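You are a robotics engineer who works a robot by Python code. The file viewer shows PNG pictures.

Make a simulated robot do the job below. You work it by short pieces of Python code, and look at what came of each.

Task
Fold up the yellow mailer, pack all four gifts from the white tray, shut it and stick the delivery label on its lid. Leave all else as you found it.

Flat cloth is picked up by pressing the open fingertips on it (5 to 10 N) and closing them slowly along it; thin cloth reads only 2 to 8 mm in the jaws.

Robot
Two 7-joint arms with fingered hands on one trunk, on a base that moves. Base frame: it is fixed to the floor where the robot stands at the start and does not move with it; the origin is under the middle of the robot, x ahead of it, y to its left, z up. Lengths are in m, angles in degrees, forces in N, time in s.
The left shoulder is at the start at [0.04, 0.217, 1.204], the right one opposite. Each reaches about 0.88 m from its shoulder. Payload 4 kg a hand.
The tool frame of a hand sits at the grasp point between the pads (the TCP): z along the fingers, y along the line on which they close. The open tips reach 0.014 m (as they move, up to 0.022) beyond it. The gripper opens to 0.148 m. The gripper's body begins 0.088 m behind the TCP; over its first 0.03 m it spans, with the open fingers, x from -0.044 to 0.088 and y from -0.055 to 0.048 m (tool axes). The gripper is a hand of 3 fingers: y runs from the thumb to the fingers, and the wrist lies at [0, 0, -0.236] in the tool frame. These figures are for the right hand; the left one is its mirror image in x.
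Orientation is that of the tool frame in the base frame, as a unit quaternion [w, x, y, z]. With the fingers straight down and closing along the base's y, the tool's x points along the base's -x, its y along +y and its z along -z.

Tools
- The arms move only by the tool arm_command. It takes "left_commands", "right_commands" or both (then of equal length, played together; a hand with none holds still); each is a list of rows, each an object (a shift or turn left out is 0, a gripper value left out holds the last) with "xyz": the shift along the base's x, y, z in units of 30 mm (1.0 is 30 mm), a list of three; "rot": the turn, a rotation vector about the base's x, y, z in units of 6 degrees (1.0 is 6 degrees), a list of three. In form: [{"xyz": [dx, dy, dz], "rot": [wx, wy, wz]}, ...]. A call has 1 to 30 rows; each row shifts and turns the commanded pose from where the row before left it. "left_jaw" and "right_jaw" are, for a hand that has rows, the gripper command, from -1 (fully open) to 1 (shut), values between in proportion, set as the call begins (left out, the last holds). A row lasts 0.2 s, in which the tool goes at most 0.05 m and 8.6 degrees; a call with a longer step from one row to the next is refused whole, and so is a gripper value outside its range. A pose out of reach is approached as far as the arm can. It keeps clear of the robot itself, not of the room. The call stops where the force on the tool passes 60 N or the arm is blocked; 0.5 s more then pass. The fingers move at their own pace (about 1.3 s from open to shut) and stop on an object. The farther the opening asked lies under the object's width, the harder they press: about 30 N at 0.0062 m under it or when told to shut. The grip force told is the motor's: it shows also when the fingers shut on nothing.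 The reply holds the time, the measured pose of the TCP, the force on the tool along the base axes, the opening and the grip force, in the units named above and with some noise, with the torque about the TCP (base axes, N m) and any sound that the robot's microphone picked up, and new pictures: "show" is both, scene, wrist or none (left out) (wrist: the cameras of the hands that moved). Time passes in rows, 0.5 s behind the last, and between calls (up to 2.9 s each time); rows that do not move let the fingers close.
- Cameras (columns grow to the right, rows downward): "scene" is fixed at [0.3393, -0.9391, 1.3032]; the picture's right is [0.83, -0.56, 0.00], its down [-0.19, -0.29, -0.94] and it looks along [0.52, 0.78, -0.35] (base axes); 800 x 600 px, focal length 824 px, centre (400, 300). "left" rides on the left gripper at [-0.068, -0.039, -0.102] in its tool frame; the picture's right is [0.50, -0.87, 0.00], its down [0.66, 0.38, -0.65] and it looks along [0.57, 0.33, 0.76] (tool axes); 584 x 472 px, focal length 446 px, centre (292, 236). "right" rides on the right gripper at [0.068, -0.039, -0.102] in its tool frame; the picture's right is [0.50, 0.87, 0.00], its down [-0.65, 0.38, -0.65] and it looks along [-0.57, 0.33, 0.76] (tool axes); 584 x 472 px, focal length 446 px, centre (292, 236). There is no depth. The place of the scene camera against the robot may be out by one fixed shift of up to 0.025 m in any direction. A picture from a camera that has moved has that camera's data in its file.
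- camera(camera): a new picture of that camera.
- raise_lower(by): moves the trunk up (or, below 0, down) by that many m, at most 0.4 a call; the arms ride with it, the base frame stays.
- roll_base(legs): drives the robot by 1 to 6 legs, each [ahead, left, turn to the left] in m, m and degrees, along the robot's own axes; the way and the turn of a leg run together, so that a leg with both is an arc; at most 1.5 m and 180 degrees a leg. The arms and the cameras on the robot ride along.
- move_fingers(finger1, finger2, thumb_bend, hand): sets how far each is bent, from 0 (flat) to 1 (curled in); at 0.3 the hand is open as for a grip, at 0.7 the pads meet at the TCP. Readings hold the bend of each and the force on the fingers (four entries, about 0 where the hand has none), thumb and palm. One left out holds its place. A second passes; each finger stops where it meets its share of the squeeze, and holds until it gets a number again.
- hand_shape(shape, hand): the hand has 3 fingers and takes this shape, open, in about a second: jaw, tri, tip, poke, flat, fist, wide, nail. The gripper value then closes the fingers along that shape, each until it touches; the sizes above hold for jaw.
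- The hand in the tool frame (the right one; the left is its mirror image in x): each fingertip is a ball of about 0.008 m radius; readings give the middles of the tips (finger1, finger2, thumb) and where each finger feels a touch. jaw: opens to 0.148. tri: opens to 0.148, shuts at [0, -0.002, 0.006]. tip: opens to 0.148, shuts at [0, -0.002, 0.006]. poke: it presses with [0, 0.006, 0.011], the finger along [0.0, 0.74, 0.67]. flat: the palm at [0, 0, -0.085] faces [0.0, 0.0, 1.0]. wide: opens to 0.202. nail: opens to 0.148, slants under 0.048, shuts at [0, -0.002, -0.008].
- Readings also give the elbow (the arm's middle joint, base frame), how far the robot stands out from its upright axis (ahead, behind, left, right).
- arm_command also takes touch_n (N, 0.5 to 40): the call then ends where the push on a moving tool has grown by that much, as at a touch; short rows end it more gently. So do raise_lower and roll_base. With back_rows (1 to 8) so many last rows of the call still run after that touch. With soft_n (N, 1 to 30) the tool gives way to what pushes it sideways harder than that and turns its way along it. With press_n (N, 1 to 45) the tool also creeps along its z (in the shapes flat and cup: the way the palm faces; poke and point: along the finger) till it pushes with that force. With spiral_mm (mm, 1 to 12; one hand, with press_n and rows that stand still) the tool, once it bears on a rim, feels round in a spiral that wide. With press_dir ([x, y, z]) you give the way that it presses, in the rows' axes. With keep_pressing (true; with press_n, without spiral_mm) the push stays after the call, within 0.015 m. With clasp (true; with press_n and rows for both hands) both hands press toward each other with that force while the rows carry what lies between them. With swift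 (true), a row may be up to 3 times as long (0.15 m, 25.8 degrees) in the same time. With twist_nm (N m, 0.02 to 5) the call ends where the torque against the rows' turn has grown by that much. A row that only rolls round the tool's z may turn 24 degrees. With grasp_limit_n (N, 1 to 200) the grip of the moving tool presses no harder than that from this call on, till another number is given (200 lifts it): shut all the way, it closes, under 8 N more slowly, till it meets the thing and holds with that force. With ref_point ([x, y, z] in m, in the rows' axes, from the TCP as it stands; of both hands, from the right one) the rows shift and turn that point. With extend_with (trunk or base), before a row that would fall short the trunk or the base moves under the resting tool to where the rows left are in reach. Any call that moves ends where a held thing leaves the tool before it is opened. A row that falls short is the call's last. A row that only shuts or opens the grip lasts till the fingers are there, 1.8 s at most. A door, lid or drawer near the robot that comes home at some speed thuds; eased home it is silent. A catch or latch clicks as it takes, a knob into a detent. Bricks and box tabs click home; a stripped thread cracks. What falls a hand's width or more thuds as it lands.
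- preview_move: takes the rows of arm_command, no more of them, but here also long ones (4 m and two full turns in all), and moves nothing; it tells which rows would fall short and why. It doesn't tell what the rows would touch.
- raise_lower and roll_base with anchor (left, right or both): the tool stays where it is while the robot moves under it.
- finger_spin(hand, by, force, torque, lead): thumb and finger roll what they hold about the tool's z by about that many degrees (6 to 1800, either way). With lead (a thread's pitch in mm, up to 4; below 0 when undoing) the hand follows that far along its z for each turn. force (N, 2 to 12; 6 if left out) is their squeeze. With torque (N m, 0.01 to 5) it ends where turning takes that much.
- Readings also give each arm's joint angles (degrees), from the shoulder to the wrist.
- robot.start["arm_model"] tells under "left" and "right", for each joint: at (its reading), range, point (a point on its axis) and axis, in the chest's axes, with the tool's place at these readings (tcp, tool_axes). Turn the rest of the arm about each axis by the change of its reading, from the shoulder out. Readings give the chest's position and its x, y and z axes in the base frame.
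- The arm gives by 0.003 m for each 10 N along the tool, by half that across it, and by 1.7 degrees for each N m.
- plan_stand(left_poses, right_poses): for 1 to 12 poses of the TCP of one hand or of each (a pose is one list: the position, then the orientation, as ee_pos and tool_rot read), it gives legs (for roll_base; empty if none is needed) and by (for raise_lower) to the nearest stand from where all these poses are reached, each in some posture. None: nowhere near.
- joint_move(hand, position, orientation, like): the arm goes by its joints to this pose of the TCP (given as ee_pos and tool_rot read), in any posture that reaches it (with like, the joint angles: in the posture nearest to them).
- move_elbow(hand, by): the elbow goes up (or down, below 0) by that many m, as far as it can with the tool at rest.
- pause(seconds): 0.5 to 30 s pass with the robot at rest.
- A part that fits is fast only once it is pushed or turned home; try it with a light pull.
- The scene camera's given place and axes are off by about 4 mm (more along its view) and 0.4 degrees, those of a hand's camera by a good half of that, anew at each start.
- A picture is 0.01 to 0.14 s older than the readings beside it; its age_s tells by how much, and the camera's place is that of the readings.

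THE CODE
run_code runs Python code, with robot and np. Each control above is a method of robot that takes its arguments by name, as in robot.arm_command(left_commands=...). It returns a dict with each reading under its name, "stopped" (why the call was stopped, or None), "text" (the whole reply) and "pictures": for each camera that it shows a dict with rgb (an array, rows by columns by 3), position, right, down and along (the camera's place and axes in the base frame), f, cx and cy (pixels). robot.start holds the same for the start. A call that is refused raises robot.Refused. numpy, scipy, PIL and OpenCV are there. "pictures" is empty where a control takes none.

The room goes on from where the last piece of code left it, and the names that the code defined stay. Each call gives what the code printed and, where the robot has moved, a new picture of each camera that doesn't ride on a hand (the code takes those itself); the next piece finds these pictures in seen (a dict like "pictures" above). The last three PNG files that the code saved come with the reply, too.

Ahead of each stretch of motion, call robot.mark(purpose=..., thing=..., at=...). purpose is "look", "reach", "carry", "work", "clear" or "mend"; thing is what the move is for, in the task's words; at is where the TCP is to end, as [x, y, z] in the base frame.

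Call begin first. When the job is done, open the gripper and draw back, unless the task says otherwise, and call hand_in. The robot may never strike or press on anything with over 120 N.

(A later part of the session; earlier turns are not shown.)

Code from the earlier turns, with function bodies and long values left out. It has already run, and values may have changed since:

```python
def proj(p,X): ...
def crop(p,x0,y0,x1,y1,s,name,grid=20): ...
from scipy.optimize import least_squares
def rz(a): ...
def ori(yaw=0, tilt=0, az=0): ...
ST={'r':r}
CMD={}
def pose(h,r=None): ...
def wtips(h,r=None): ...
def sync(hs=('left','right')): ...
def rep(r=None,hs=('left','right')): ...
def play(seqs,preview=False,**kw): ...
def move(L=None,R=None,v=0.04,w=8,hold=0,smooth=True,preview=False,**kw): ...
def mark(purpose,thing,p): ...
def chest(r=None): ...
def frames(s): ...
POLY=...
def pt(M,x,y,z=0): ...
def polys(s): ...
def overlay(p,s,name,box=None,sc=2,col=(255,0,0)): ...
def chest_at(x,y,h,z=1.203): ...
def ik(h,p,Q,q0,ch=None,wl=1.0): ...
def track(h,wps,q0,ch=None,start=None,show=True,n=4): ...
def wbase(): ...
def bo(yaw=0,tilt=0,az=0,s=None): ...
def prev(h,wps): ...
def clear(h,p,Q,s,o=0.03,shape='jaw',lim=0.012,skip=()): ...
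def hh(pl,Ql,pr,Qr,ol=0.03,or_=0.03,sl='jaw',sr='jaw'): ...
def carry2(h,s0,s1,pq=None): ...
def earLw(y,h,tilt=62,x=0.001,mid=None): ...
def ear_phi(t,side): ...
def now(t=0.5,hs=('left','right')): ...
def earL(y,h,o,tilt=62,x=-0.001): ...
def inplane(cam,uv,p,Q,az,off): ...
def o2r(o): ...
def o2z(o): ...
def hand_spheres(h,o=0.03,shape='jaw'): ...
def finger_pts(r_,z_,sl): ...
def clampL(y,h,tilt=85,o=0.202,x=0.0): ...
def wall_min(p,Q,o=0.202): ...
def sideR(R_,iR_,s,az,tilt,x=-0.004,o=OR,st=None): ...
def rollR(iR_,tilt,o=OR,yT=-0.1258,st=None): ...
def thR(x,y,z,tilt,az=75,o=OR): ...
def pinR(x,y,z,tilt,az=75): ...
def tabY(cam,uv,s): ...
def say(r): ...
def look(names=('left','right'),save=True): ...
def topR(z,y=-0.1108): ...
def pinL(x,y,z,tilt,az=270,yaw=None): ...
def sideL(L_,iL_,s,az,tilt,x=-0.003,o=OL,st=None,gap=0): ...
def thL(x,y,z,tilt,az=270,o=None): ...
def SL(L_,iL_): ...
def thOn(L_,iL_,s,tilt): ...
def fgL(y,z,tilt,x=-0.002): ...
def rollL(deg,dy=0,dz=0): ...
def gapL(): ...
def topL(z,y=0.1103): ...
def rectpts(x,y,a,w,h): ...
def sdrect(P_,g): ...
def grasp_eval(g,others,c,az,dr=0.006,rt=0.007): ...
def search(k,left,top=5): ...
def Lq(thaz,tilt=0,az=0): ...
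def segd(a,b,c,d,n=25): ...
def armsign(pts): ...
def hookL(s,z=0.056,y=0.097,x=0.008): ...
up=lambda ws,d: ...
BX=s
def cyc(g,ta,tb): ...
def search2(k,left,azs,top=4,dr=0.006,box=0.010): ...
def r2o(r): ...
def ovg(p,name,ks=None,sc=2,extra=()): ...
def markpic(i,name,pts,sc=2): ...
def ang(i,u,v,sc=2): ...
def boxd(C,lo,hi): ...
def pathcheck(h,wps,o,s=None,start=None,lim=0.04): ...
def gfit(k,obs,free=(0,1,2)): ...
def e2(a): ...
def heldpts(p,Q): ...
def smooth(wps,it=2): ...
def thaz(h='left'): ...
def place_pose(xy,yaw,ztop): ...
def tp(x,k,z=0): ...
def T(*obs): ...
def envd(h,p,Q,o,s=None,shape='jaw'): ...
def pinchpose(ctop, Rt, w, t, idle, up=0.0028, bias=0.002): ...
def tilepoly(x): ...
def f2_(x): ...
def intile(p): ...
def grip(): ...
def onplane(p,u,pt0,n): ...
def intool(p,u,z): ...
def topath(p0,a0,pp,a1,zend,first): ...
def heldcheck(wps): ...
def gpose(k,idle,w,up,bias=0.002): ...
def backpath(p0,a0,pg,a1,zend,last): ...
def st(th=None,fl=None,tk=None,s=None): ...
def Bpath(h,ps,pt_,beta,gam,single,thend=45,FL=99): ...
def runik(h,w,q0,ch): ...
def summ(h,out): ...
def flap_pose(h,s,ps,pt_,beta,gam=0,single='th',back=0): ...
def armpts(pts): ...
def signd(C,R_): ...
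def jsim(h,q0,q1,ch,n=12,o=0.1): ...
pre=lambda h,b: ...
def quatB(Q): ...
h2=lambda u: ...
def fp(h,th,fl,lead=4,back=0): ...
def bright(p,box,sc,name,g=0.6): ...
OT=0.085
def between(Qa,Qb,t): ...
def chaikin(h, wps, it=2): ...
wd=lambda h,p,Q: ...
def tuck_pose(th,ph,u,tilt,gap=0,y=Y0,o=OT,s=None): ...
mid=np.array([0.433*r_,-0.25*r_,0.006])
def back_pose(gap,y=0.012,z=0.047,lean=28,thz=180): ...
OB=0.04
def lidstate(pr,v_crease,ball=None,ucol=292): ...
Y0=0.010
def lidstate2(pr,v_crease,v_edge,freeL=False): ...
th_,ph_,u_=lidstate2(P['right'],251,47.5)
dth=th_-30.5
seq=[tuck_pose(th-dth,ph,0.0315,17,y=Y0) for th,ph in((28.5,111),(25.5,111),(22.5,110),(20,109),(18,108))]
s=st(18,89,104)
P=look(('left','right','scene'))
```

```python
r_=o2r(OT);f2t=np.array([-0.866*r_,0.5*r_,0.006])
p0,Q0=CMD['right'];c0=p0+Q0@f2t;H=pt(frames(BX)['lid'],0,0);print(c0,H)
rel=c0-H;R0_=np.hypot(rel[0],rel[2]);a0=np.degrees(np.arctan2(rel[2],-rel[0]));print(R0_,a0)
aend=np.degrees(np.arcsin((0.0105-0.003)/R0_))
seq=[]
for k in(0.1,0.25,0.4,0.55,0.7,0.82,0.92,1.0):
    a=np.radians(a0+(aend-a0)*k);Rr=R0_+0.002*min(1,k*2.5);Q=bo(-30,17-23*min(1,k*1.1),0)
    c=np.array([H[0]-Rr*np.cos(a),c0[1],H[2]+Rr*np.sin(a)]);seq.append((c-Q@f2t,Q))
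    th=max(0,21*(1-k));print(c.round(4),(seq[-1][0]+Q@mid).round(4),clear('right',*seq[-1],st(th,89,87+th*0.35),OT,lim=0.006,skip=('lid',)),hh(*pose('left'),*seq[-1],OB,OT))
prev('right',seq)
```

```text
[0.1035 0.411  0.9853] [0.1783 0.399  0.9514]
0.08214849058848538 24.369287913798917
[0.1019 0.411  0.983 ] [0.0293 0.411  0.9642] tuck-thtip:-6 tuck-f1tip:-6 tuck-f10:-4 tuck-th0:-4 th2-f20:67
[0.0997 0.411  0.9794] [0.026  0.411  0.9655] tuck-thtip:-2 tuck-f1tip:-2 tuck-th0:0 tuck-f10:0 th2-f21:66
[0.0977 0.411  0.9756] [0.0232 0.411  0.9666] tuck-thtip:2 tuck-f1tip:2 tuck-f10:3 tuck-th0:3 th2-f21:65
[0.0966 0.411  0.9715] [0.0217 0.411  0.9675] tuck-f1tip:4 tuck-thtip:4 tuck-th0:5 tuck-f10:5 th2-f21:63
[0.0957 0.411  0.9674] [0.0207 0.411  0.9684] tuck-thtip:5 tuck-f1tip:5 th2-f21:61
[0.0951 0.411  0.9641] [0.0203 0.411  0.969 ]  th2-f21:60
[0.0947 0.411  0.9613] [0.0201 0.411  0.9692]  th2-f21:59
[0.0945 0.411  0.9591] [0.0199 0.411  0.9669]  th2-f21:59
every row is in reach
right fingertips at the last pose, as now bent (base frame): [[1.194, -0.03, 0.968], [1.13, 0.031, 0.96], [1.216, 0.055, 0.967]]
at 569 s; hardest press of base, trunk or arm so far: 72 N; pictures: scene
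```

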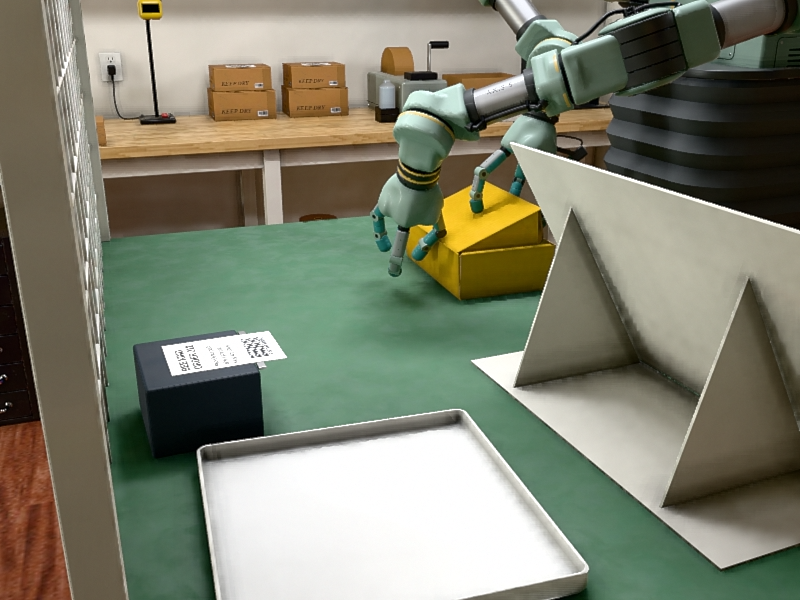

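```python
aend=np.degrees(np.arcsin((0.0105-0.005)/R0_))
seq=[]
for k in(0.1,0.25,0.4,0.55,0.7,0.82,0.92,1.0):
    a=np.radians(a0+(aend-a0)*k);Rr=R0_+0.002*min(1,k*2.5);Q=bo(-30,17-23*min(1,k*1.1),0)
    c=np.array([H[0]-Rr*np.cos(a),c0[1],H[2]+Rr*np.sin(a)]);seq.append((c-Q@f2t,Q))
mark('work','lid of the mailer',seq[-1][0])
play({'right':seq},touch_n=12);rep()
P=look(('left','right','scene'));s=st(0,89,87);overlay(P['right'],s,'ov2.png');overlay(P['scene'],s,'ov3.png',(340,90,600,310),4)
```

```text
L p [0.236  0.4147 0.9276] z [ 0.   -0.47 -0.88] y [ 1. -0.  0.] F [ 0.4 -0.3  0.2] M [-0.    0.01 -0.03] open 0.0412 grip 0.0 wide [0.59, 0.59, 0.59] ff [0.0, 0.1, 0.1, 0.0, 0.0, 0.1]
   tips [[0.2503, 0.3903, 0.9337], [0.2498, 0.4341, 0.9108], [0.2079, 0.4121, 0.9224]] elbow [-0.006  0.65   1.234] q [77.7, 7.6, -105.1, 43.9, 138.7, -65.4, 39.4]
R p [0.0467 0.4093 0.9711] z [-0.09  0.01 -1.  ] y [ 0.5   0.86 -0.04] F [0.5 0.5 4.4] M [-0.   -0.19 -0.02] open 0.0838 grip 0.0 wide [0.47, 0.48, 0.47] ff [0.0, 4.1, 0.0, 0.0, 0.0, 0.0]
   tips [[0.0219, 0.4524, 0.9677], [0.0941, 0.4089, 0.9605], [0.0209, 0.3661, 0.9666]] elbow [0.03  0.175 1.361] q [98.8, 7.2, -124.1, 97.6, 119.7, -66.0, 43.9]
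t | 571.0 | chest | [-0.381  0.392  1.319] | right_touch: [-, [-0.0427, 0.0243, 0.0143], -] | right joints allow a turn about the tool's z of: [150.0, -230.0] | hardest press of base, trunk or arm so far: 72 N
at 571 s; hardest press of base, trunk or arm so far: 72 N; pictures: scene, scene.png, ov2.png, ov3.png
```

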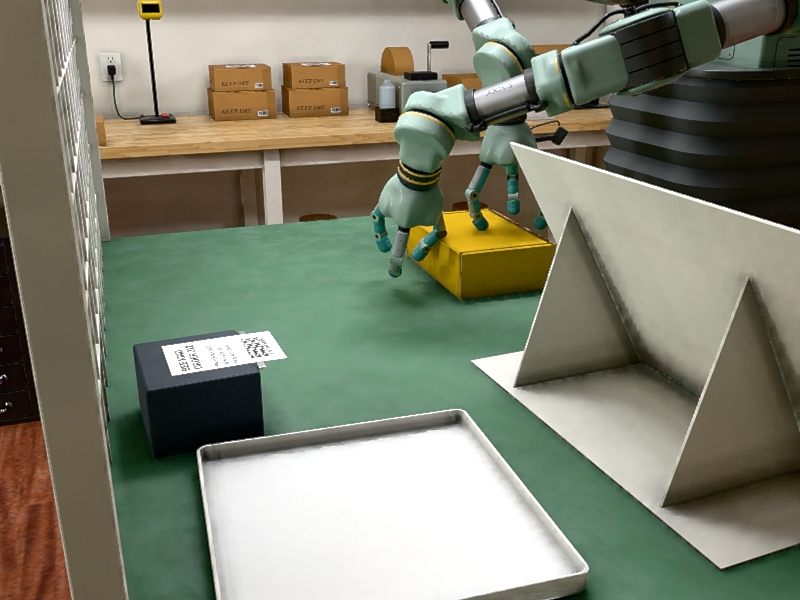

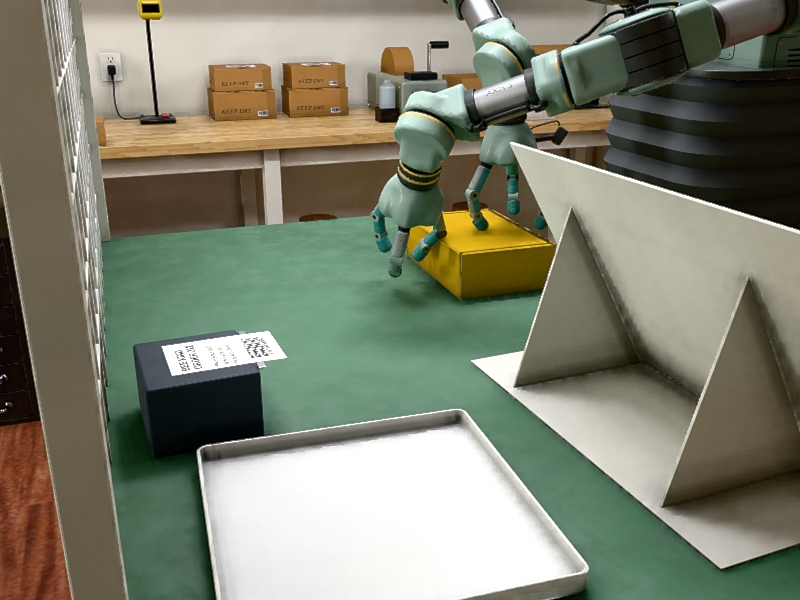

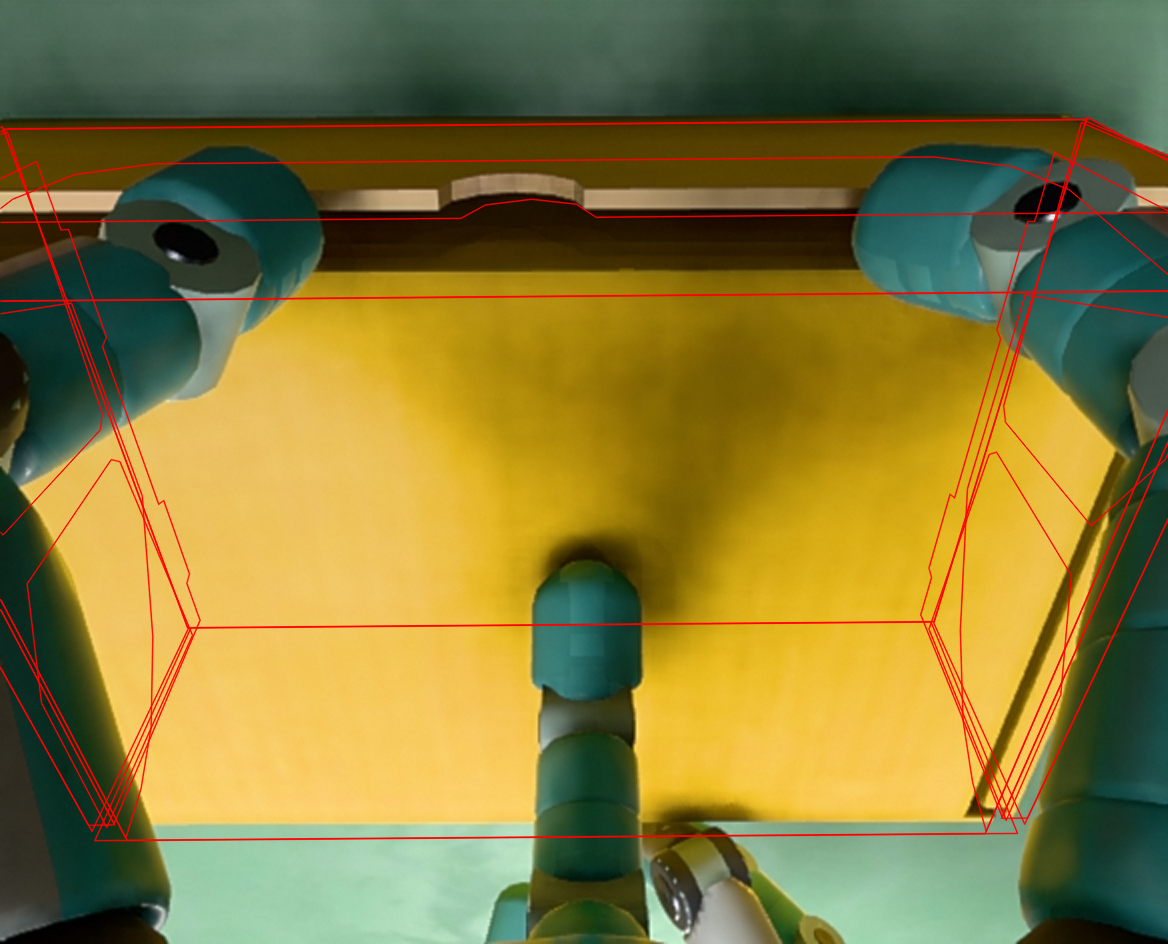

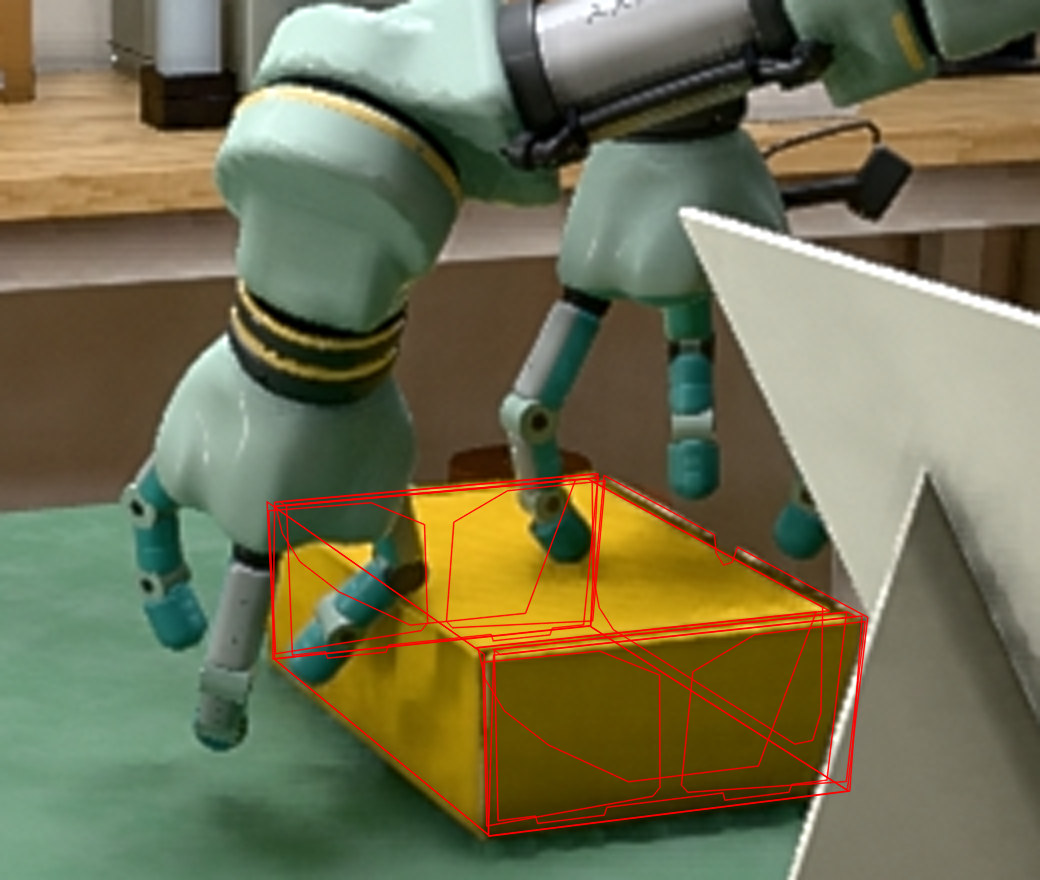

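```python
o=look(('scene','left','right'));rep()
```

```text
L p [0.236  0.4147 0.9276] z [ 0.   -0.47 -0.88] y [ 1. -0.  0.] F [ 0.4 -0.3  0.2] M [-0.    0.01 -0.03] open 0.0412 grip 0.0 wide [0.59, 0.59, 0.59] ff [0.0, 0.1, 0.1, 0.0, 0.0, 0.1]
   tips [[0.2503, 0.3903, 0.9337], [0.2498, 0.4341, 0.9108], [0.2079, 0.4121, 0.9224]] elbow [-0.006  0.65   1.234] q [77.7, 7.6, -105.1, 43.9, 138.7, -65.4, 39.4]
R p [0.0467 0.4093 0.9711] z [-0.09  0.01 -1.  ] y [ 0.5   0.86 -0.04] F [0.5 0.5 4.4] M [-0.   -0.19 -0.02] open 0.0838 grip 0.0 wide [0.47, 0.48, 0.47] ff [0.0, 4.1, 0.0, 0.0, 0.0, 0.0]
   tips [[0.0219, 0.4524, 0.9677], [0.0941, 0.4089, 0.9605], [0.0209, 0.3661, 0.9666]] elbow [0.03  0.175 1.361] q [98.8, 7.2, -124.1, 97.6, 119.7, -66.0, 43.9]
t | 571.0 | chest | [-0.381  0.392  1.319] | right_touch: [-, [-0.0427, 0.0243, 0.0143], -] | right joints allow a turn about the tool's z of: [150.0, -230.0] | hardest press of base, trunk or arm so far: 72 N
at 571 s; hardest press of base, trunk or arm so far: 72 N; pictures: scene.png, left.png, right.png
```

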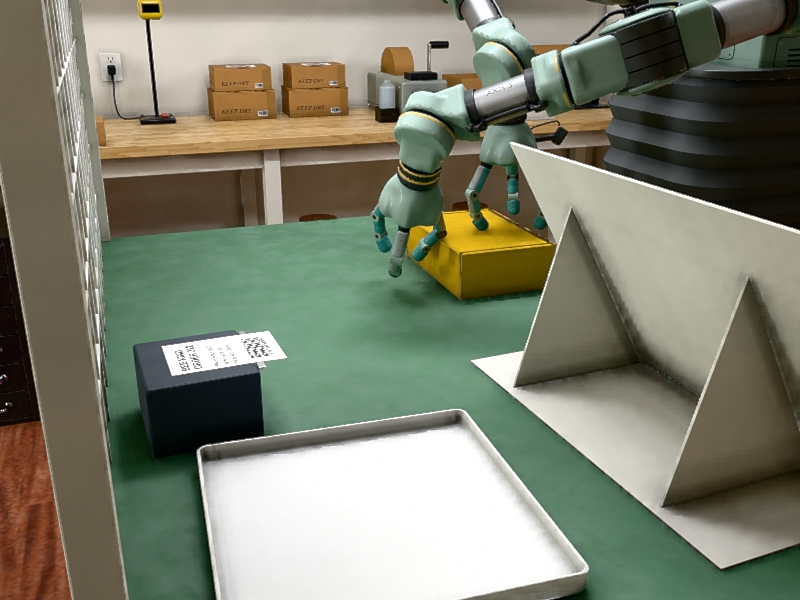

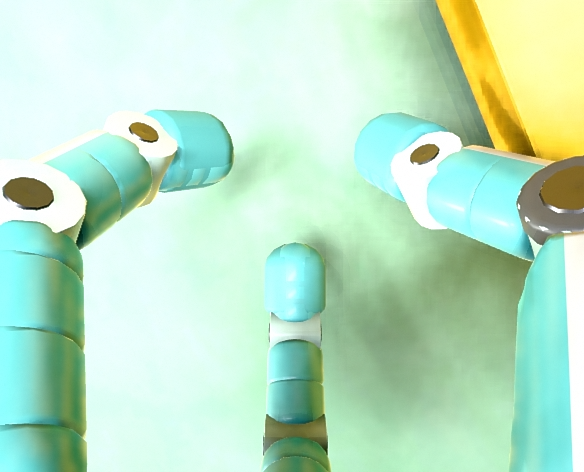

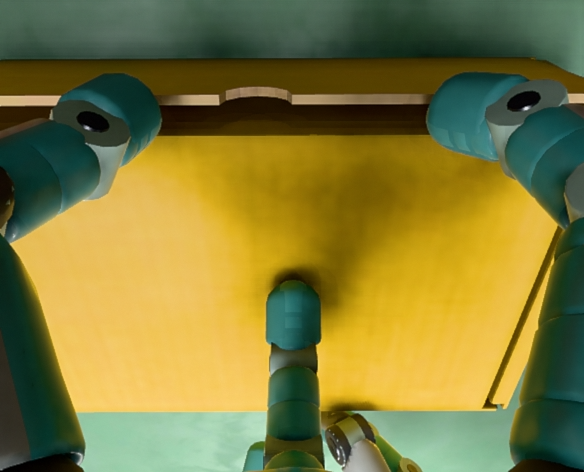

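```python
s=st(0,89,87)
overlay(o['right'],s,'a.png',sc=2)
crop(o['scene'],390,170,570,320,5,'b.png')
overlay(o['scene'],s,'c.png',box=(390,170,570,320),sc=5)
print(BX)
for k,q in polys(s).items(): print(k,np.round(q,4).tolist())
```

```text
{'x': 0.1005, 'y': 0.399, 'yaw': 0.0, 'B': 86.8777, 'F': 87, 'lid': -1.4, 'eFR': 90, 'eBR': 90, 'R': 91, 'iR': 180, 'eFL': 90, 'eBL': 90, 'L': 90, 'iL': 180, 'z': 0.882, 'roll': 0, 'pitch': 0}
base [[0.0265, 0.284, 0.882], [0.1745, 0.284, 0.882], [0.1745, 0.514, 0.882], [0.0265, 0.514, 0.882]]
F [[0.0265, 0.513, 0.882], [0.0229, 0.513, 0.9499], [0.0229, 0.409, 0.9499], [0.0233, 0.406, 0.9429], [0.0235, 0.399, 0.9399], [0.0233, 0.392, 0.9429], [0.0229, 0.389, 0.9499], [0.0229, 0.285, 0.9499], [0.0265, 0.285, 0.882]]
B [[0.1745, 0.285, 0.882], [0.1783, 0.285, 0.9514], [0.1783, 0.513, 0.9514], [0.1745, 0.513, 0.882]]
lid [[0.1783, 0.293, 0.9514], [0.0348, 0.293, 0.9514], [0.0348, 0.505, 0.9514], [0.1783, 0.505, 0.9514]]
tuck [[0.0348, 0.298, 0.9514], [0.0326, 0.298, 0.9095], [0.0319, 0.304, 0.8965], [0.0316, 0.318, 0.8905], [0.0316, 0.48, 0.8905], [0.0319, 0.494, 0.8965], [0.0326, 0.5, 0.9095], [0.0348, 0.5, 0.9514]]
eFR [[0.0263, 0.2865, 0.885], [0.0933, 0.2865, 0.8885], [0.0961, 0.2865, 0.8917], [0.0938, 0.2865, 0.9356], [0.0691, 0.2865, 0.9473], [0.023, 0.2865, 0.9479]]
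eBL [[0.1747, 0.5115, 0.885], [0.1078, 0.5115, 0.8886], [0.1049, 0.5115, 0.8918], [0.1073, 0.5115, 0.9357], [0.132, 0.5115, 0.9474], [0.1781, 0.5115, 0.9479]]
eFL [[0.0263, 0.5115, 0.885], [0.0933, 0.5115, 0.8885], [0.0961, 0.5115, 0.8917], [0.0938, 0.5115, 0.9356], [0.0691, 0.5115, 0.9473], [0.023, 0.5115, 0.9479]]
eBR [[0.1747, 0.2865, 0.885], [0.1078, 0.2865, 0.8886], [0.1049, 0.2865, 0.8918], [0.1073, 0.2865, 0.9357], [0.132, 0.2865, 0.9474], [0.1781, 0.2865, 0.9479]]
dL [[0.1773, 0.505, 0.9514], [0.1743, 0.5052, 0.9394], [0.1663, 0.5054, 0.9264], [0.1483, 0.5057, 0.9114], [0.1153, 0.506, 0.8934], [0.0613, 0.506, 0.8934], [0.0403, 0.505, 0.9514]]
dR [[0.1773, 0.293, 0.9514], [0.1743, 0.2928, 0.9394], [0.1663, 0.2926, 0.9264], [0.1483, 0.2923, 0.9114], [0.1153, 0.292, 0.8934], [0.0613, 0.292, 0.8934], [0.0403, 0.293, 0.9514]]
L [[0.175, 0.514, 0.882], [0.175, 0.514, 0.951], [0.026, 0.514, 0.951], [0.026, 0.514, 0.882]]
sL [[0.1725, 0.514, 0.951], [0.1725, 0.5077, 0.951], [0.0285, 0.5077, 0.951], [0.0285, 0.514, 0.951]]
iL [[0.172, 0.5077, 0.951], [0.1685, 0.5077, 0.885], [0.1535, 0.5077, 0.885], [0.1525, 0.5077, 0.882], [0.1255, 0.5077, 0.882], [0.1245, 0.5077, 0.885], [0.0765, 0.5077, 0.885], [0.0755, 0.5077, 0.882], [0.0485, 0.5077, 0.882], [0.0475, 0.5077, 0.885], [0.0325, 0.5077, 0.885], [0.029, 0.5077, 0.951]]
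R [[0.026, 0.284, 0.882], [0.026, 0.2852, 0.951], [0.175, 0.2852, 0.951], [0.175, 0.284, 0.882]]
sR [[0.0285, 0.2852, 0.951], [0.0285, 0.2915, 0.9509], [0.1725, 0.2915, 0.9509], [0.1725, 0.2852, 0.951]]
iR [[0.029, 0.2915, 0.9509], [0.0325, 0.2904, 0.8849], [0.0475, 0.2904, 0.8849], [0.0485, 0.2903, 0.8819], [0.0755, 0.2903, 0.8819], [0.0765, 0.2904, 0.8849], [0.1245, 0.2904, 0.8849], [0.1255, 0.2903, 0.8819], [0.1525, 0.2903, 0.8819], [0.1535, 0.2904, 0.8849], [0.1685, 0.2904, 0.8849], [0.172, 0.2915, 0.9509]]
at 571 s; hardest press of base, trunk or arm so far: 72 N; pictures: a.png, b.png, c.png
```

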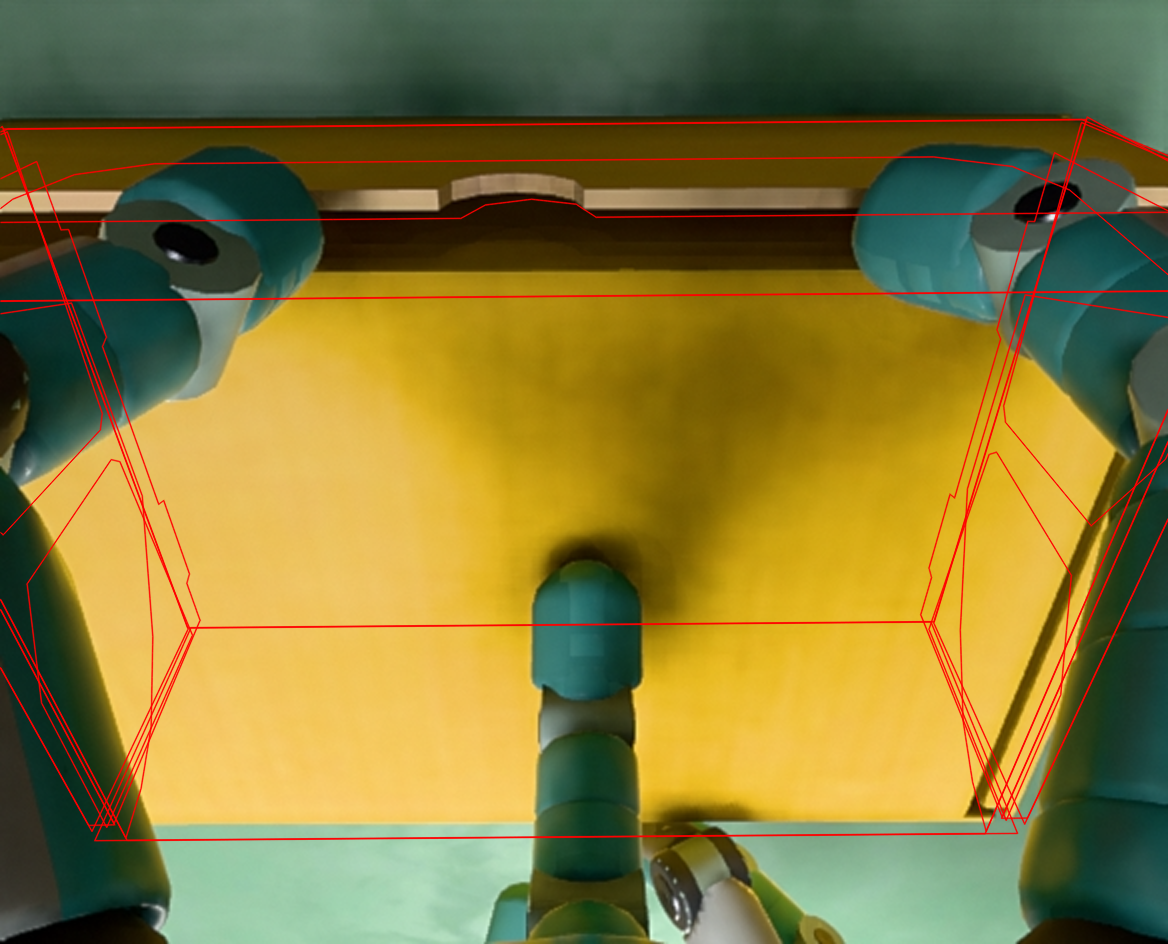

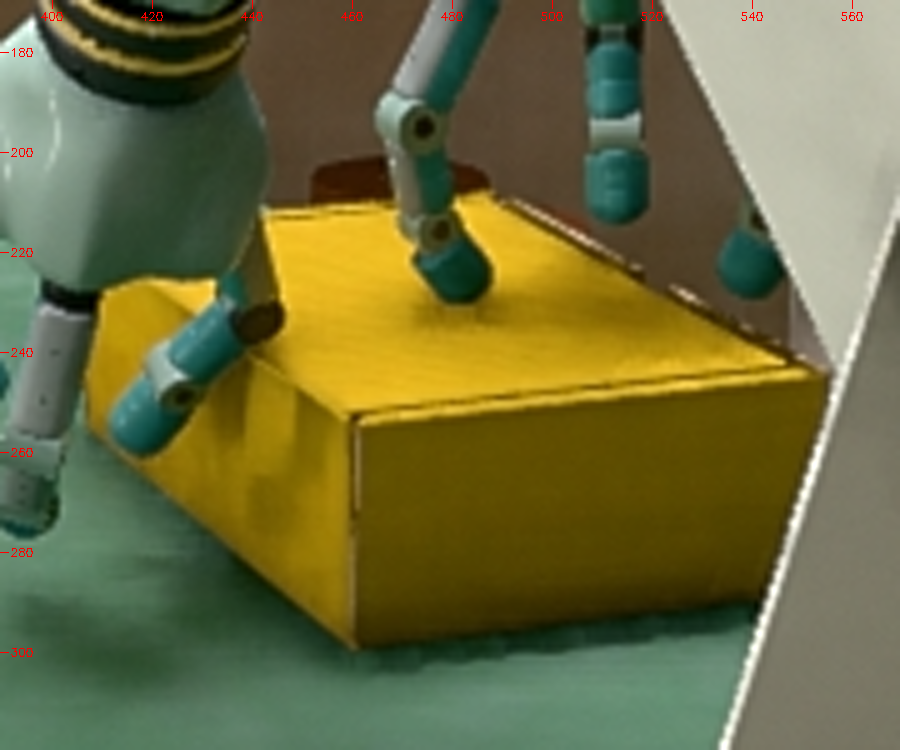

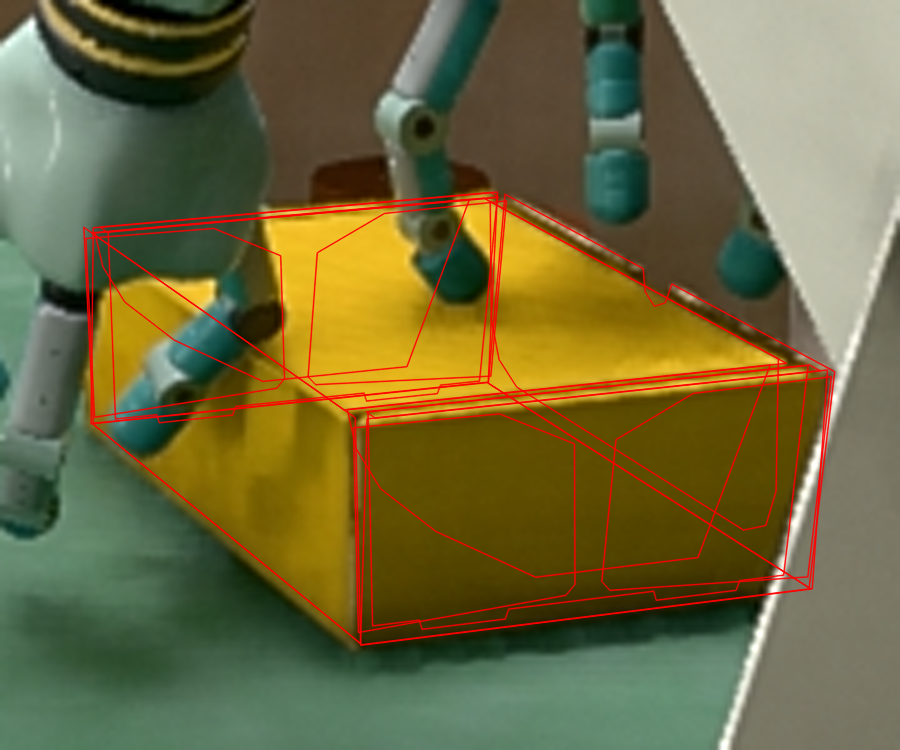

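```python
sync()
p,Q=CMD['right']
mark('work','mailer lid',p+[0,0,-0.005])
r=play({'right':[(p+[0,0,-0.002*k],Q) for k in (1,2,3)]+[(p+[0,0,-0.006],Q)]*2},touch_n=5)
rep(hs=('right',));print(r['stopped'],[l for l in r['text'].split('\n') if 'stands' in l])
o=look(('scene','right'))
crop(o['scene'],390,170,570,320,5,'b.png')
crop(o['scene'],120,300,320,470,5,'c.png')
```

```text
R p [0.0444 0.4088 0.9679] z [-0.09  0.   -1.  ] y [ 0.5   0.86 -0.04] F [-1.2  0.3  2.2] M [ 0.01 -0.05 -0.01] open 0.0847 grip 0.2 wide [0.47, 0.47, 0.47] ff [0.0, 1.5, 0.1, 0.0, 0.0, 0.0]
   tips [[0.0197, 0.4519, 0.9643], [0.094, 0.4088, 0.9574], [0.0186, 0.3656, 0.9634]] elbow [0.031 0.172 1.357] q [98.6, 7.1, -124.3, 97.8, 118.9, -65.7, 44.4]
t | 572.3 | chest | [-0.381  0.392  1.319] | right_touch: [-, [-0.0458, 0.0232, 0.0152], -] | right joints allow a turn about the tool's z of: [150.0, -230.0] | hardest press of base, trunk or arm so far: 72 N | stopped in row 4 (right hand): the force on the tool changed by as much as was asked; the commanded pose now lies on the row's line, as far along as the tool got
stopped in row 4 (right hand): the force on the tool changed by as much as was asked; the commanded pose now lies on the row's line, as far along as the tool got ['stands out: [0.689, 0.276, 0.312, 0.302]']
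at 572 s; hardest press of base, trunk or arm so far: 72 N; pictures: scene, right.png, b.png, c.png
```

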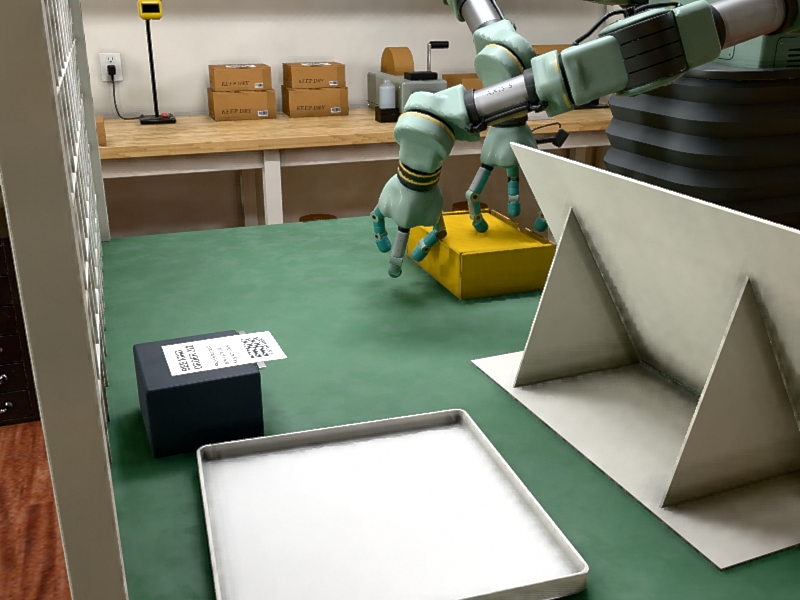

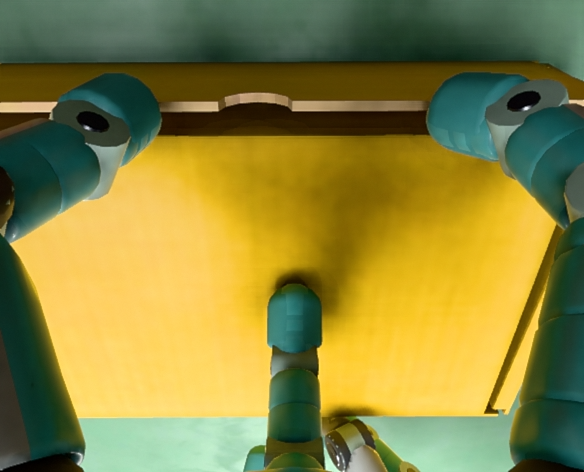

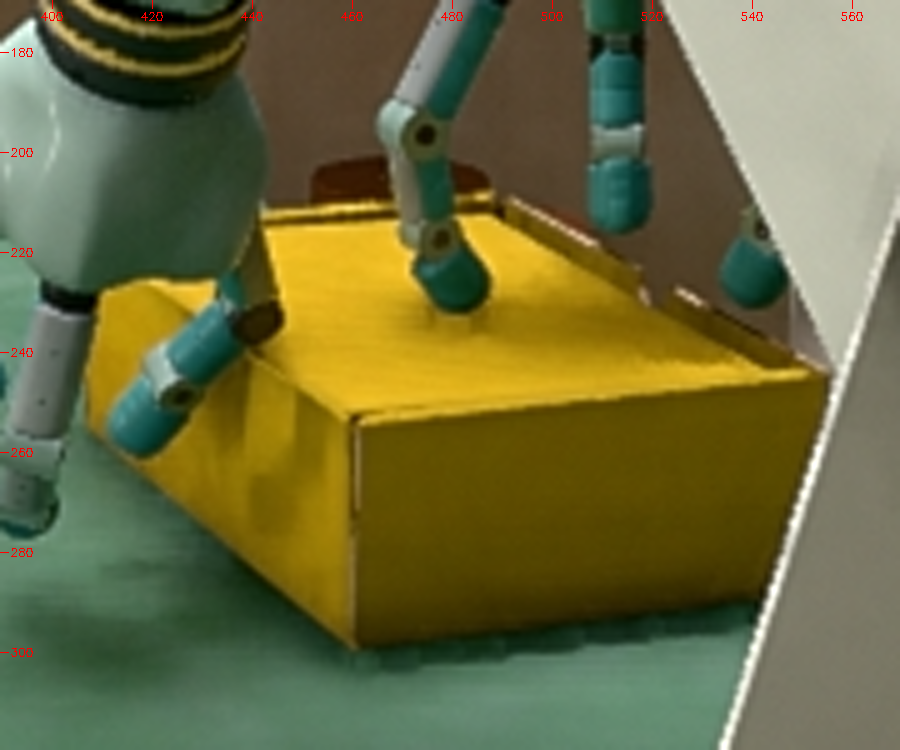

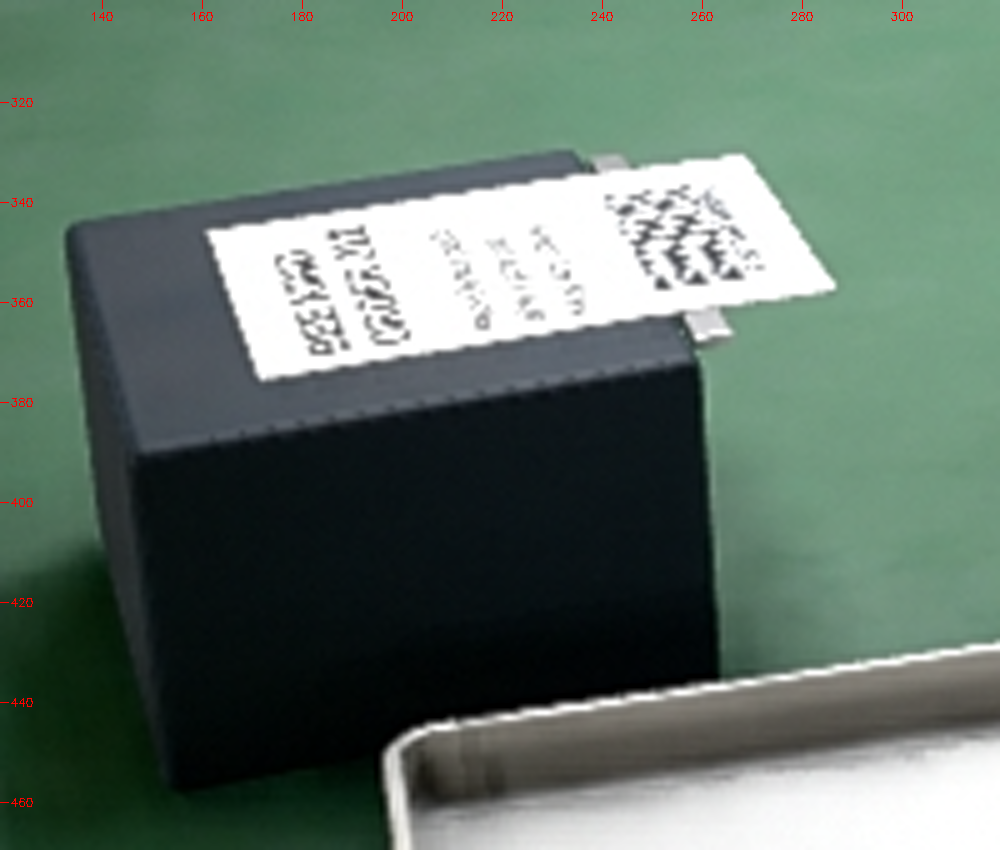

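```python
SC=st(-2,89,87)
def Hq(al,be,roll=0):  # right hand near horizontal, pointing to azimuth al, be degrees down, thumb below
    Q=ori(al+180-270,90-be,al);return Q@rz(roll)
Q=Hq(35,10);print(Q.round(2))
qR=ST['r']['right_joint angles'];qL=ST['r']['left_joint angles']
for S1 in [(-0.30,0.52,28),(-0.30,0.55,25),(-0.30,0.50,32)]:
    print('stand',S1)
    ch1=chest_at(*S1,1.319)
    w1=[((0.05,0.41,1.02),bo(-30,0,0)),((0.16,0.45,1.04),ori(-45,30,30)),((0.30,0.53,1.03),Hq(35,32))]
    q=track('right',w1,qR)
    b=np.array(wbase())
    for t in np.linspace(0,1,6)[1:]:
        q,e,pts=ik('right',*w1[-1],q,chest_at(*(b+(np.array(S1)-b)*t),1.319))
    print('after drive',q.round(0),e,pts[3].round(2))
    q=track('right',[((0.40,0.65,1.0),Hq(35,18)),((0.47,0.72,0.958),Hq(35,10)),((0.498,0.74,0.957),Hq(35,10)),((0.45,0.72,1.0),Hq(35,10)),((0.25,0.52,1.02),Hq(35,12)),((0.06,0.365,1.0),Hq(35,15)),((0.06,0.365,0.975),Hq(35,15))],q,ch1)
    q,e,pts=ik('left',(0.145,0.378,0.965),Lq(180,15,-35),qL,ch1);print('left press',q.round(0),round(e,1),pts[3].round(2),pts[5].round(2))
```

```text
[[-0.57  0.14  0.81]
 [ 0.82  0.1   0.56]
 [-0.    0.98 -0.17]]
stand (-0.3, 0.52, 28)
r [0.05 0.41 1.02] err 0.0 q [  97.   12. -111.  103.  116.  -82.   56.] elb [0.03 0.15 1.35] wr [0.05 0.41 1.26]
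r [0.16 0.45 1.04] err 0.0 q [  87.   17. -100.  103.   79.  -78.   75.] elb [0.03 0.12 1.3 ] wr [0.06 0.39 1.24]
r [0.3  0.53 1.03] err 0.0 q [ 70.   9. -89.  74.  37. -47.  71.] elb [0.01 0.17 1.2 ] wr [0.14 0.42 1.15]
after drive [ 52.  64. -79. 127.  24. -68.  97.] 0.0012776444683172733 [0.12 0.14 1.21]
r [0.4  0.65 1.  ] err 0.0 q [ 50.  42. -75.  94.  -2. -51. 100.] elb [0.14 0.26 1.14] wr [0.22 0.52 1.07]
r [0.47  0.72  0.958] err 0.0 q [ 48.  22. -67.  56. -41. -29. 117.] elb [0.13 0.38 1.1 ] wr [0.28 0.59 1.  ]
r [0.498 0.74  0.957] err 0.0 q [ 51.  14. -61.  39. -63. -19. 129.] elb [0.12 0.43 1.1 ] wr [0.31 0.61 1.  ]
r [0.45 0.72 1.  ] err 0.0 q [ 49.  27. -68.  71. -22. -38. 103.] elb [0.14 0.35 1.11] wr [0.26 0.59 1.04]
r [0.25 0.52 1.02] err 0.0 q [ 19.  61. -63. 129. -21. -66. 111.] elb [0.05 0.12 1.13] wr [0.06 0.39 1.07]
r [0.06  0.365 1.   ] err 0.0 q [-19.  77. -73. 141. -57. -90. 141.] elb [-0.02  0.03  1.22] wr [-0.13  0.23  1.06]
r [0.06  0.365 0.975] err 0.0 q [-21.  74. -71. 136. -59. -87. 142.] elb [-0.03  0.03  1.2 ] wr [-0.13  0.23  1.04]
left press [ 62. -23. -90.  78.  78. -88.  98.] 22.1 [-0.03  0.71  1.17] [0.08 0.46 1.18]
stand (-0.3, 0.55, 25)
r [0.05 0.41 1.02] err 0.0 q [  97.   12. -111.  103.  116.  -82.   56.] elb [0.03 0.15 1.35] wr [0.05 0.41 1.26]
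r [0.16 0.45 1.04] err 0.0 q [  87.   17. -100.  103.   79.  -78.   75.] elb [0.03 0.12 1.3 ] wr [0.06 0.39 1.24]
r [0.3  0.53 1.03] err 0.0 q [ 70.   9. -89.  74.  37. -47.  71.] elb [0.01 0.17 1.2 ] wr [0.14 0.42 1.15]
after drive [ 53.  65. -80. 126.  23. -62.  94.] 0.0012786115108403228 [0.1  0.15 1.21]
r [0.4  0.65 1.  ] err 0.0 q [ 49.  42. -75.  95.  -2. -47.  97.] elb [0.13 0.26 1.14] wr [0.22 0.52 1.07]
r [0.47  0.72  0.958] err 0.0 q [ 47.  22. -64.  57. -44. -24. 113.] elb [0.11 0.38 1.09] wr [0.28 0.59 1.  ]
r [0.498 0.74  0.957] err 0.0 q [ 49.  14. -56.  41. -69. -15. 127.] elb [0.11 0.43 1.1 ] wr [0.31 0.61 1.  ]
r [0.45 0.72 1.  ] err 0.0 q [ 49.  27. -68.  72. -23. -35. 102.] elb [0.12 0.35 1.11] wr [0.26 0.59 1.04]
r [0.25 0.52 1.02] err 0.0 q [ 19.  63. -63. 128. -23. -60. 111.] elb [0.03 0.12 1.14] wr [0.06 0.39 1.07]
r [0.06  0.365 1.   ] err 0.0 q [-18.  82. -74. 138. -61. -87. 147.] elb [-0.04  0.04  1.24] wr [-0.13  0.23  1.06]
r [0.06  0.365 0.975] err 0.0 q [-20.  78. -72. 134. -62. -84. 147.] elb [-0.05  0.04  1.22] wr [-0.13  0.23  1.04]
left press [ 61. -23. -90.  78.  76. -85.  99.] 27.2 [-0.02  0.73  1.17] [0.08 0.47 1.18]
stand (-0.3, 0.5, 32)
r [0.05 0.41 1.02] err 0.0 q [  97.   12. -111.  103.  116.  -82.   56.] elb [0.03 0.15 1.35] wr [0.05 0.41 1.26]
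r [0.16 0.45 1.04] err 0.0 q [  87.   17. -100.  103.   79.  -78.   75.] elb [0.03 0.12 1.3 ] wr [0.06 0.39 1.24]
r [0.3  0.53 1.03] err 0.0 q [ 70.   9. -89.  74.  37. -47.  71.] elb [0.01 0.17 1.2 ] wr [0.14 0.42 1.15]
after drive [ 50.  65. -78. 129.  24. -72. 102.] 0.001432884138098522 [0.14 0.14 1.21]
r [0.4  0.65 1.  ] err 0.0 q [ 49.  44. -76.  96.  -1. -55. 103.] elb [0.16 0.26 1.14] wr [0.22 0.52 1.07]
r [0.47  0.72  0.958] err 0.0 q [ 49.  25. -70.  58. -37. -33. 119.] elb [0.14 0.37 1.1 ] wr [0.28 0.59 1.  ]
r [0.498 0.74  0.957] err 0.0 q [ 51.  18. -64.  42. -53. -24. 126.] elb [0.14 0.42 1.11] wr [0.31 0.61 1.  ]
r [0.45 0.72 1.  ] err 0.0 q [ 48.  30. -67.  73. -21. -41. 104.] elb [0.15 0.34 1.11] wr [0.26 0.59 1.04]
r [0.25 0.52 1.02] err 0.0 q [ 16.  61. -61. 131. -20. -71. 113.] elb [0.07 0.12 1.13] wr [0.06 0.39 1.07]
r [0.06  0.365 1.   ] err 0.0 q [-23.  74. -72. 142. -56. -95. 140.] elb [-0.    0.02  1.2 ] wr [-0.13  0.23  1.06]
r [0.06  0.365 0.975] err 0.0 q [-24.  71. -69. 137. -57. -92. 141.] elb [-0.01  0.03  1.18] wr [-0.13  0.23  1.04]
left press [ 61. -23. -90.  80.  78. -87.  95.] 24.0 [-0.05  0.71  1.16] [0.07 0.46 1.18]
at 572 s; hardest press of base, trunk or arm so far: 72 N; pictures: none, as the robot has not moved
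```

```python
sync()
QLW=Lq(165,15,-35)
wl=chaikin('left',[((0.245,0.425,1.0),Lq(180,25,275)),((0.17,0.53,1.035),Lq(172,20,-60)),((0.035,0.615,1.03),QLW)])
pathcheck('left',wl,0.041,s=SC,lim=0.12)
pR,QR=CMD['right']
wr=[(pR+[0,0,0.012],QR),((0.055,0.41,1.02),bo(-32,0,0))]
print([hh(p,Q,*wr[-1],0.041,0.085) for p,Q in wl])
out=runik('left',wl,qL,chest());print(summ('left',out));print([round(signd(*armpts(o_[2])),3) for o_ in out])
S1=(-0.30,0.53,28);S2=(-0.41,0.35,8)
q=out[-1][0];b=np.array(wbase())
for t in np.linspace(0,1,4)[1:]:
    q,e,pts=ik('left',*wl[-1],q,chest_at(*(b+(np.array(S1)-b)*t),1.319));print(q.round(0),round(e,1),pts[3].round(2),round(signd(*armpts(pts)),3))
move(L=wl,R=wr,v=0.035,preview=True)
```

```text
left sign 75 f22 [0.09 0.58 1.03] | box 0 th1 [0.24 0.42 0.94]
['cam-f22:57', 'th2-f21:58', 'cam-palm:54', 'cam-palm:42', 'cam-palm:35', 'cam-palm:38', 'cam-palm:41', 'cam-palm:54', 'f12-f12:85']
err 0.0 jump 18 marg 17 q0 [  80.    9. -100.   46.  134.  -71.   46.] q1 [ 87.  54. -99. 127.  96. -83.  82.] |q6|max 83 elb0 [-0.    0.67  1.26] elb1 [-0.13  0.9   1.3 ]
[np.float64(0.105), np.float64(0.107), np.float64(0.107), np.float64(0.109), np.float64(0.104), np.float64(0.104), np.float64(0.112), np.float64(0.132), np.float64(0.188)]
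[ 86.  38. -99. 127.  95. -86.  91.] 0.0 [-0.1   0.91  1.3 ] 0.188
[ 86.  22. -99. 125.  95. -88.  97.] 0.0 [-0.07  0.92  1.29] 0.188
[ 86.   7. -99. 123.  96. -90. 102.] 0.0 [-0.05  0.92  1.29] 0.188
every row is in reach
left fingertips at the last pose, as now bent (base frame): [[1.14, -0.155, 1.03], [1.115, -0.197, 1.026], [1.163, -0.195, 1.018]]
right fingertips at the last pose, as now bent (base frame): [[1.182, -0.028, 1.014], [1.122, 0.034, 1.014], [1.206, 0.055, 1.014]]
at 572 s; hardest press of base, trunk or arm so far: 72 N; pictures: scene
```

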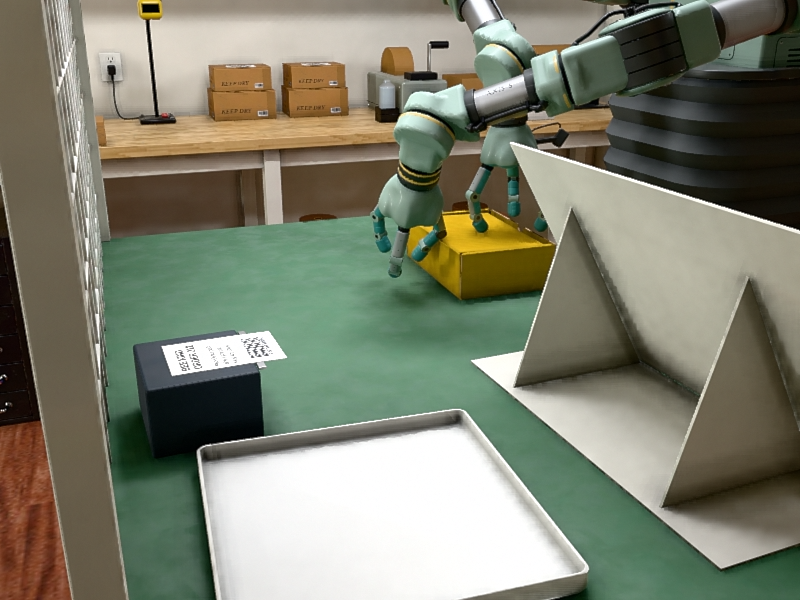

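```python
wl=chaikin('left',[((0.262,0.43,0.995),Lq(180,25,275)),((0.18,0.548,1.035),Lq(172,20,-60)),((0.035,0.62,1.03),QLW)])
pathcheck('left',wl,0.041,s=SC,lim=0.12);print([hh(p,Q,*wr[-1],0.041,0.085) for p,Q in wl])
mark('clear','mailer lid',wr[-1][0])
r=move(L=wl,R=wr,v=0.035)
rep()
o=look(('scene','right'))
crop(o['scene'],390,170,570,320,5,'b.png')
```

```text
left sign 64 f22 [0.1  0.59 1.03] | box 2 th1 [0.24 0.42 0.94]
['cam-f22:65', 'cam-f22:71', 'cam-f22:70', 'cam-palm:58', 'cam-palm:53', 'cam-palm:56', 'cam-palm:57', 'cam-palm:66', 'f12-f12:90']
L p [0.0343 0.6225 1.0309] z [ 0.22 -0.15 -0.96] y [ 0.94 -0.23  0.25] F [-0.3 -0.2  0.6] M [ 0.01 -0.01 -0.03] open 0.0412 grip 0.1 wide [0.59, 0.59, 0.59] ff [0.1, 0.0, 0.0, 0.0, 0.1, 0.1]
   tips [[0.0427, 0.5949, 1.0308], [0.055, 0.6426, 1.0264], [0.0091, 0.6283, 1.0184]] elbow [-0.128  0.889  1.373] q [106.6, 50.9, -124.8, 128.4, 90.4, -64.2, 81.1]
R p [0.0556 0.4112 1.0195] z [-0.  0. -1.] y [0.53 0.85 0.  ] F [0.9 0.8 0.1] M [-0.02 -0.01  0.  ] open 0.0848 grip 0.1 wide [0.47, 0.47, 0.47] ff [0.1, 0.1, 0.0, 0.0, 0.0, 0.1]
   tips [[0.0324, 0.4549, 1.0139], [0.1067, 0.4099, 1.0131], [0.0292, 0.3687, 1.0127]] elbow [0.022 0.174 1.405] q [106.0, 7.5, -123.4, 102.5, 118.8, -66.3, 49.9]
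t | 575.3 | chest | [-0.381  0.394  1.319] | left joints allow a turn about the tool's z of: [250.0, -90.0] | right joints allow a turn about the tool's z of: [140.0, -240.0] | hardest press of base, trunk or arm so far: 72 N
at 575 s; hardest press of base, trunk or arm so far: 72 N; pictures: scene, scene.png, right.png, b.png
```

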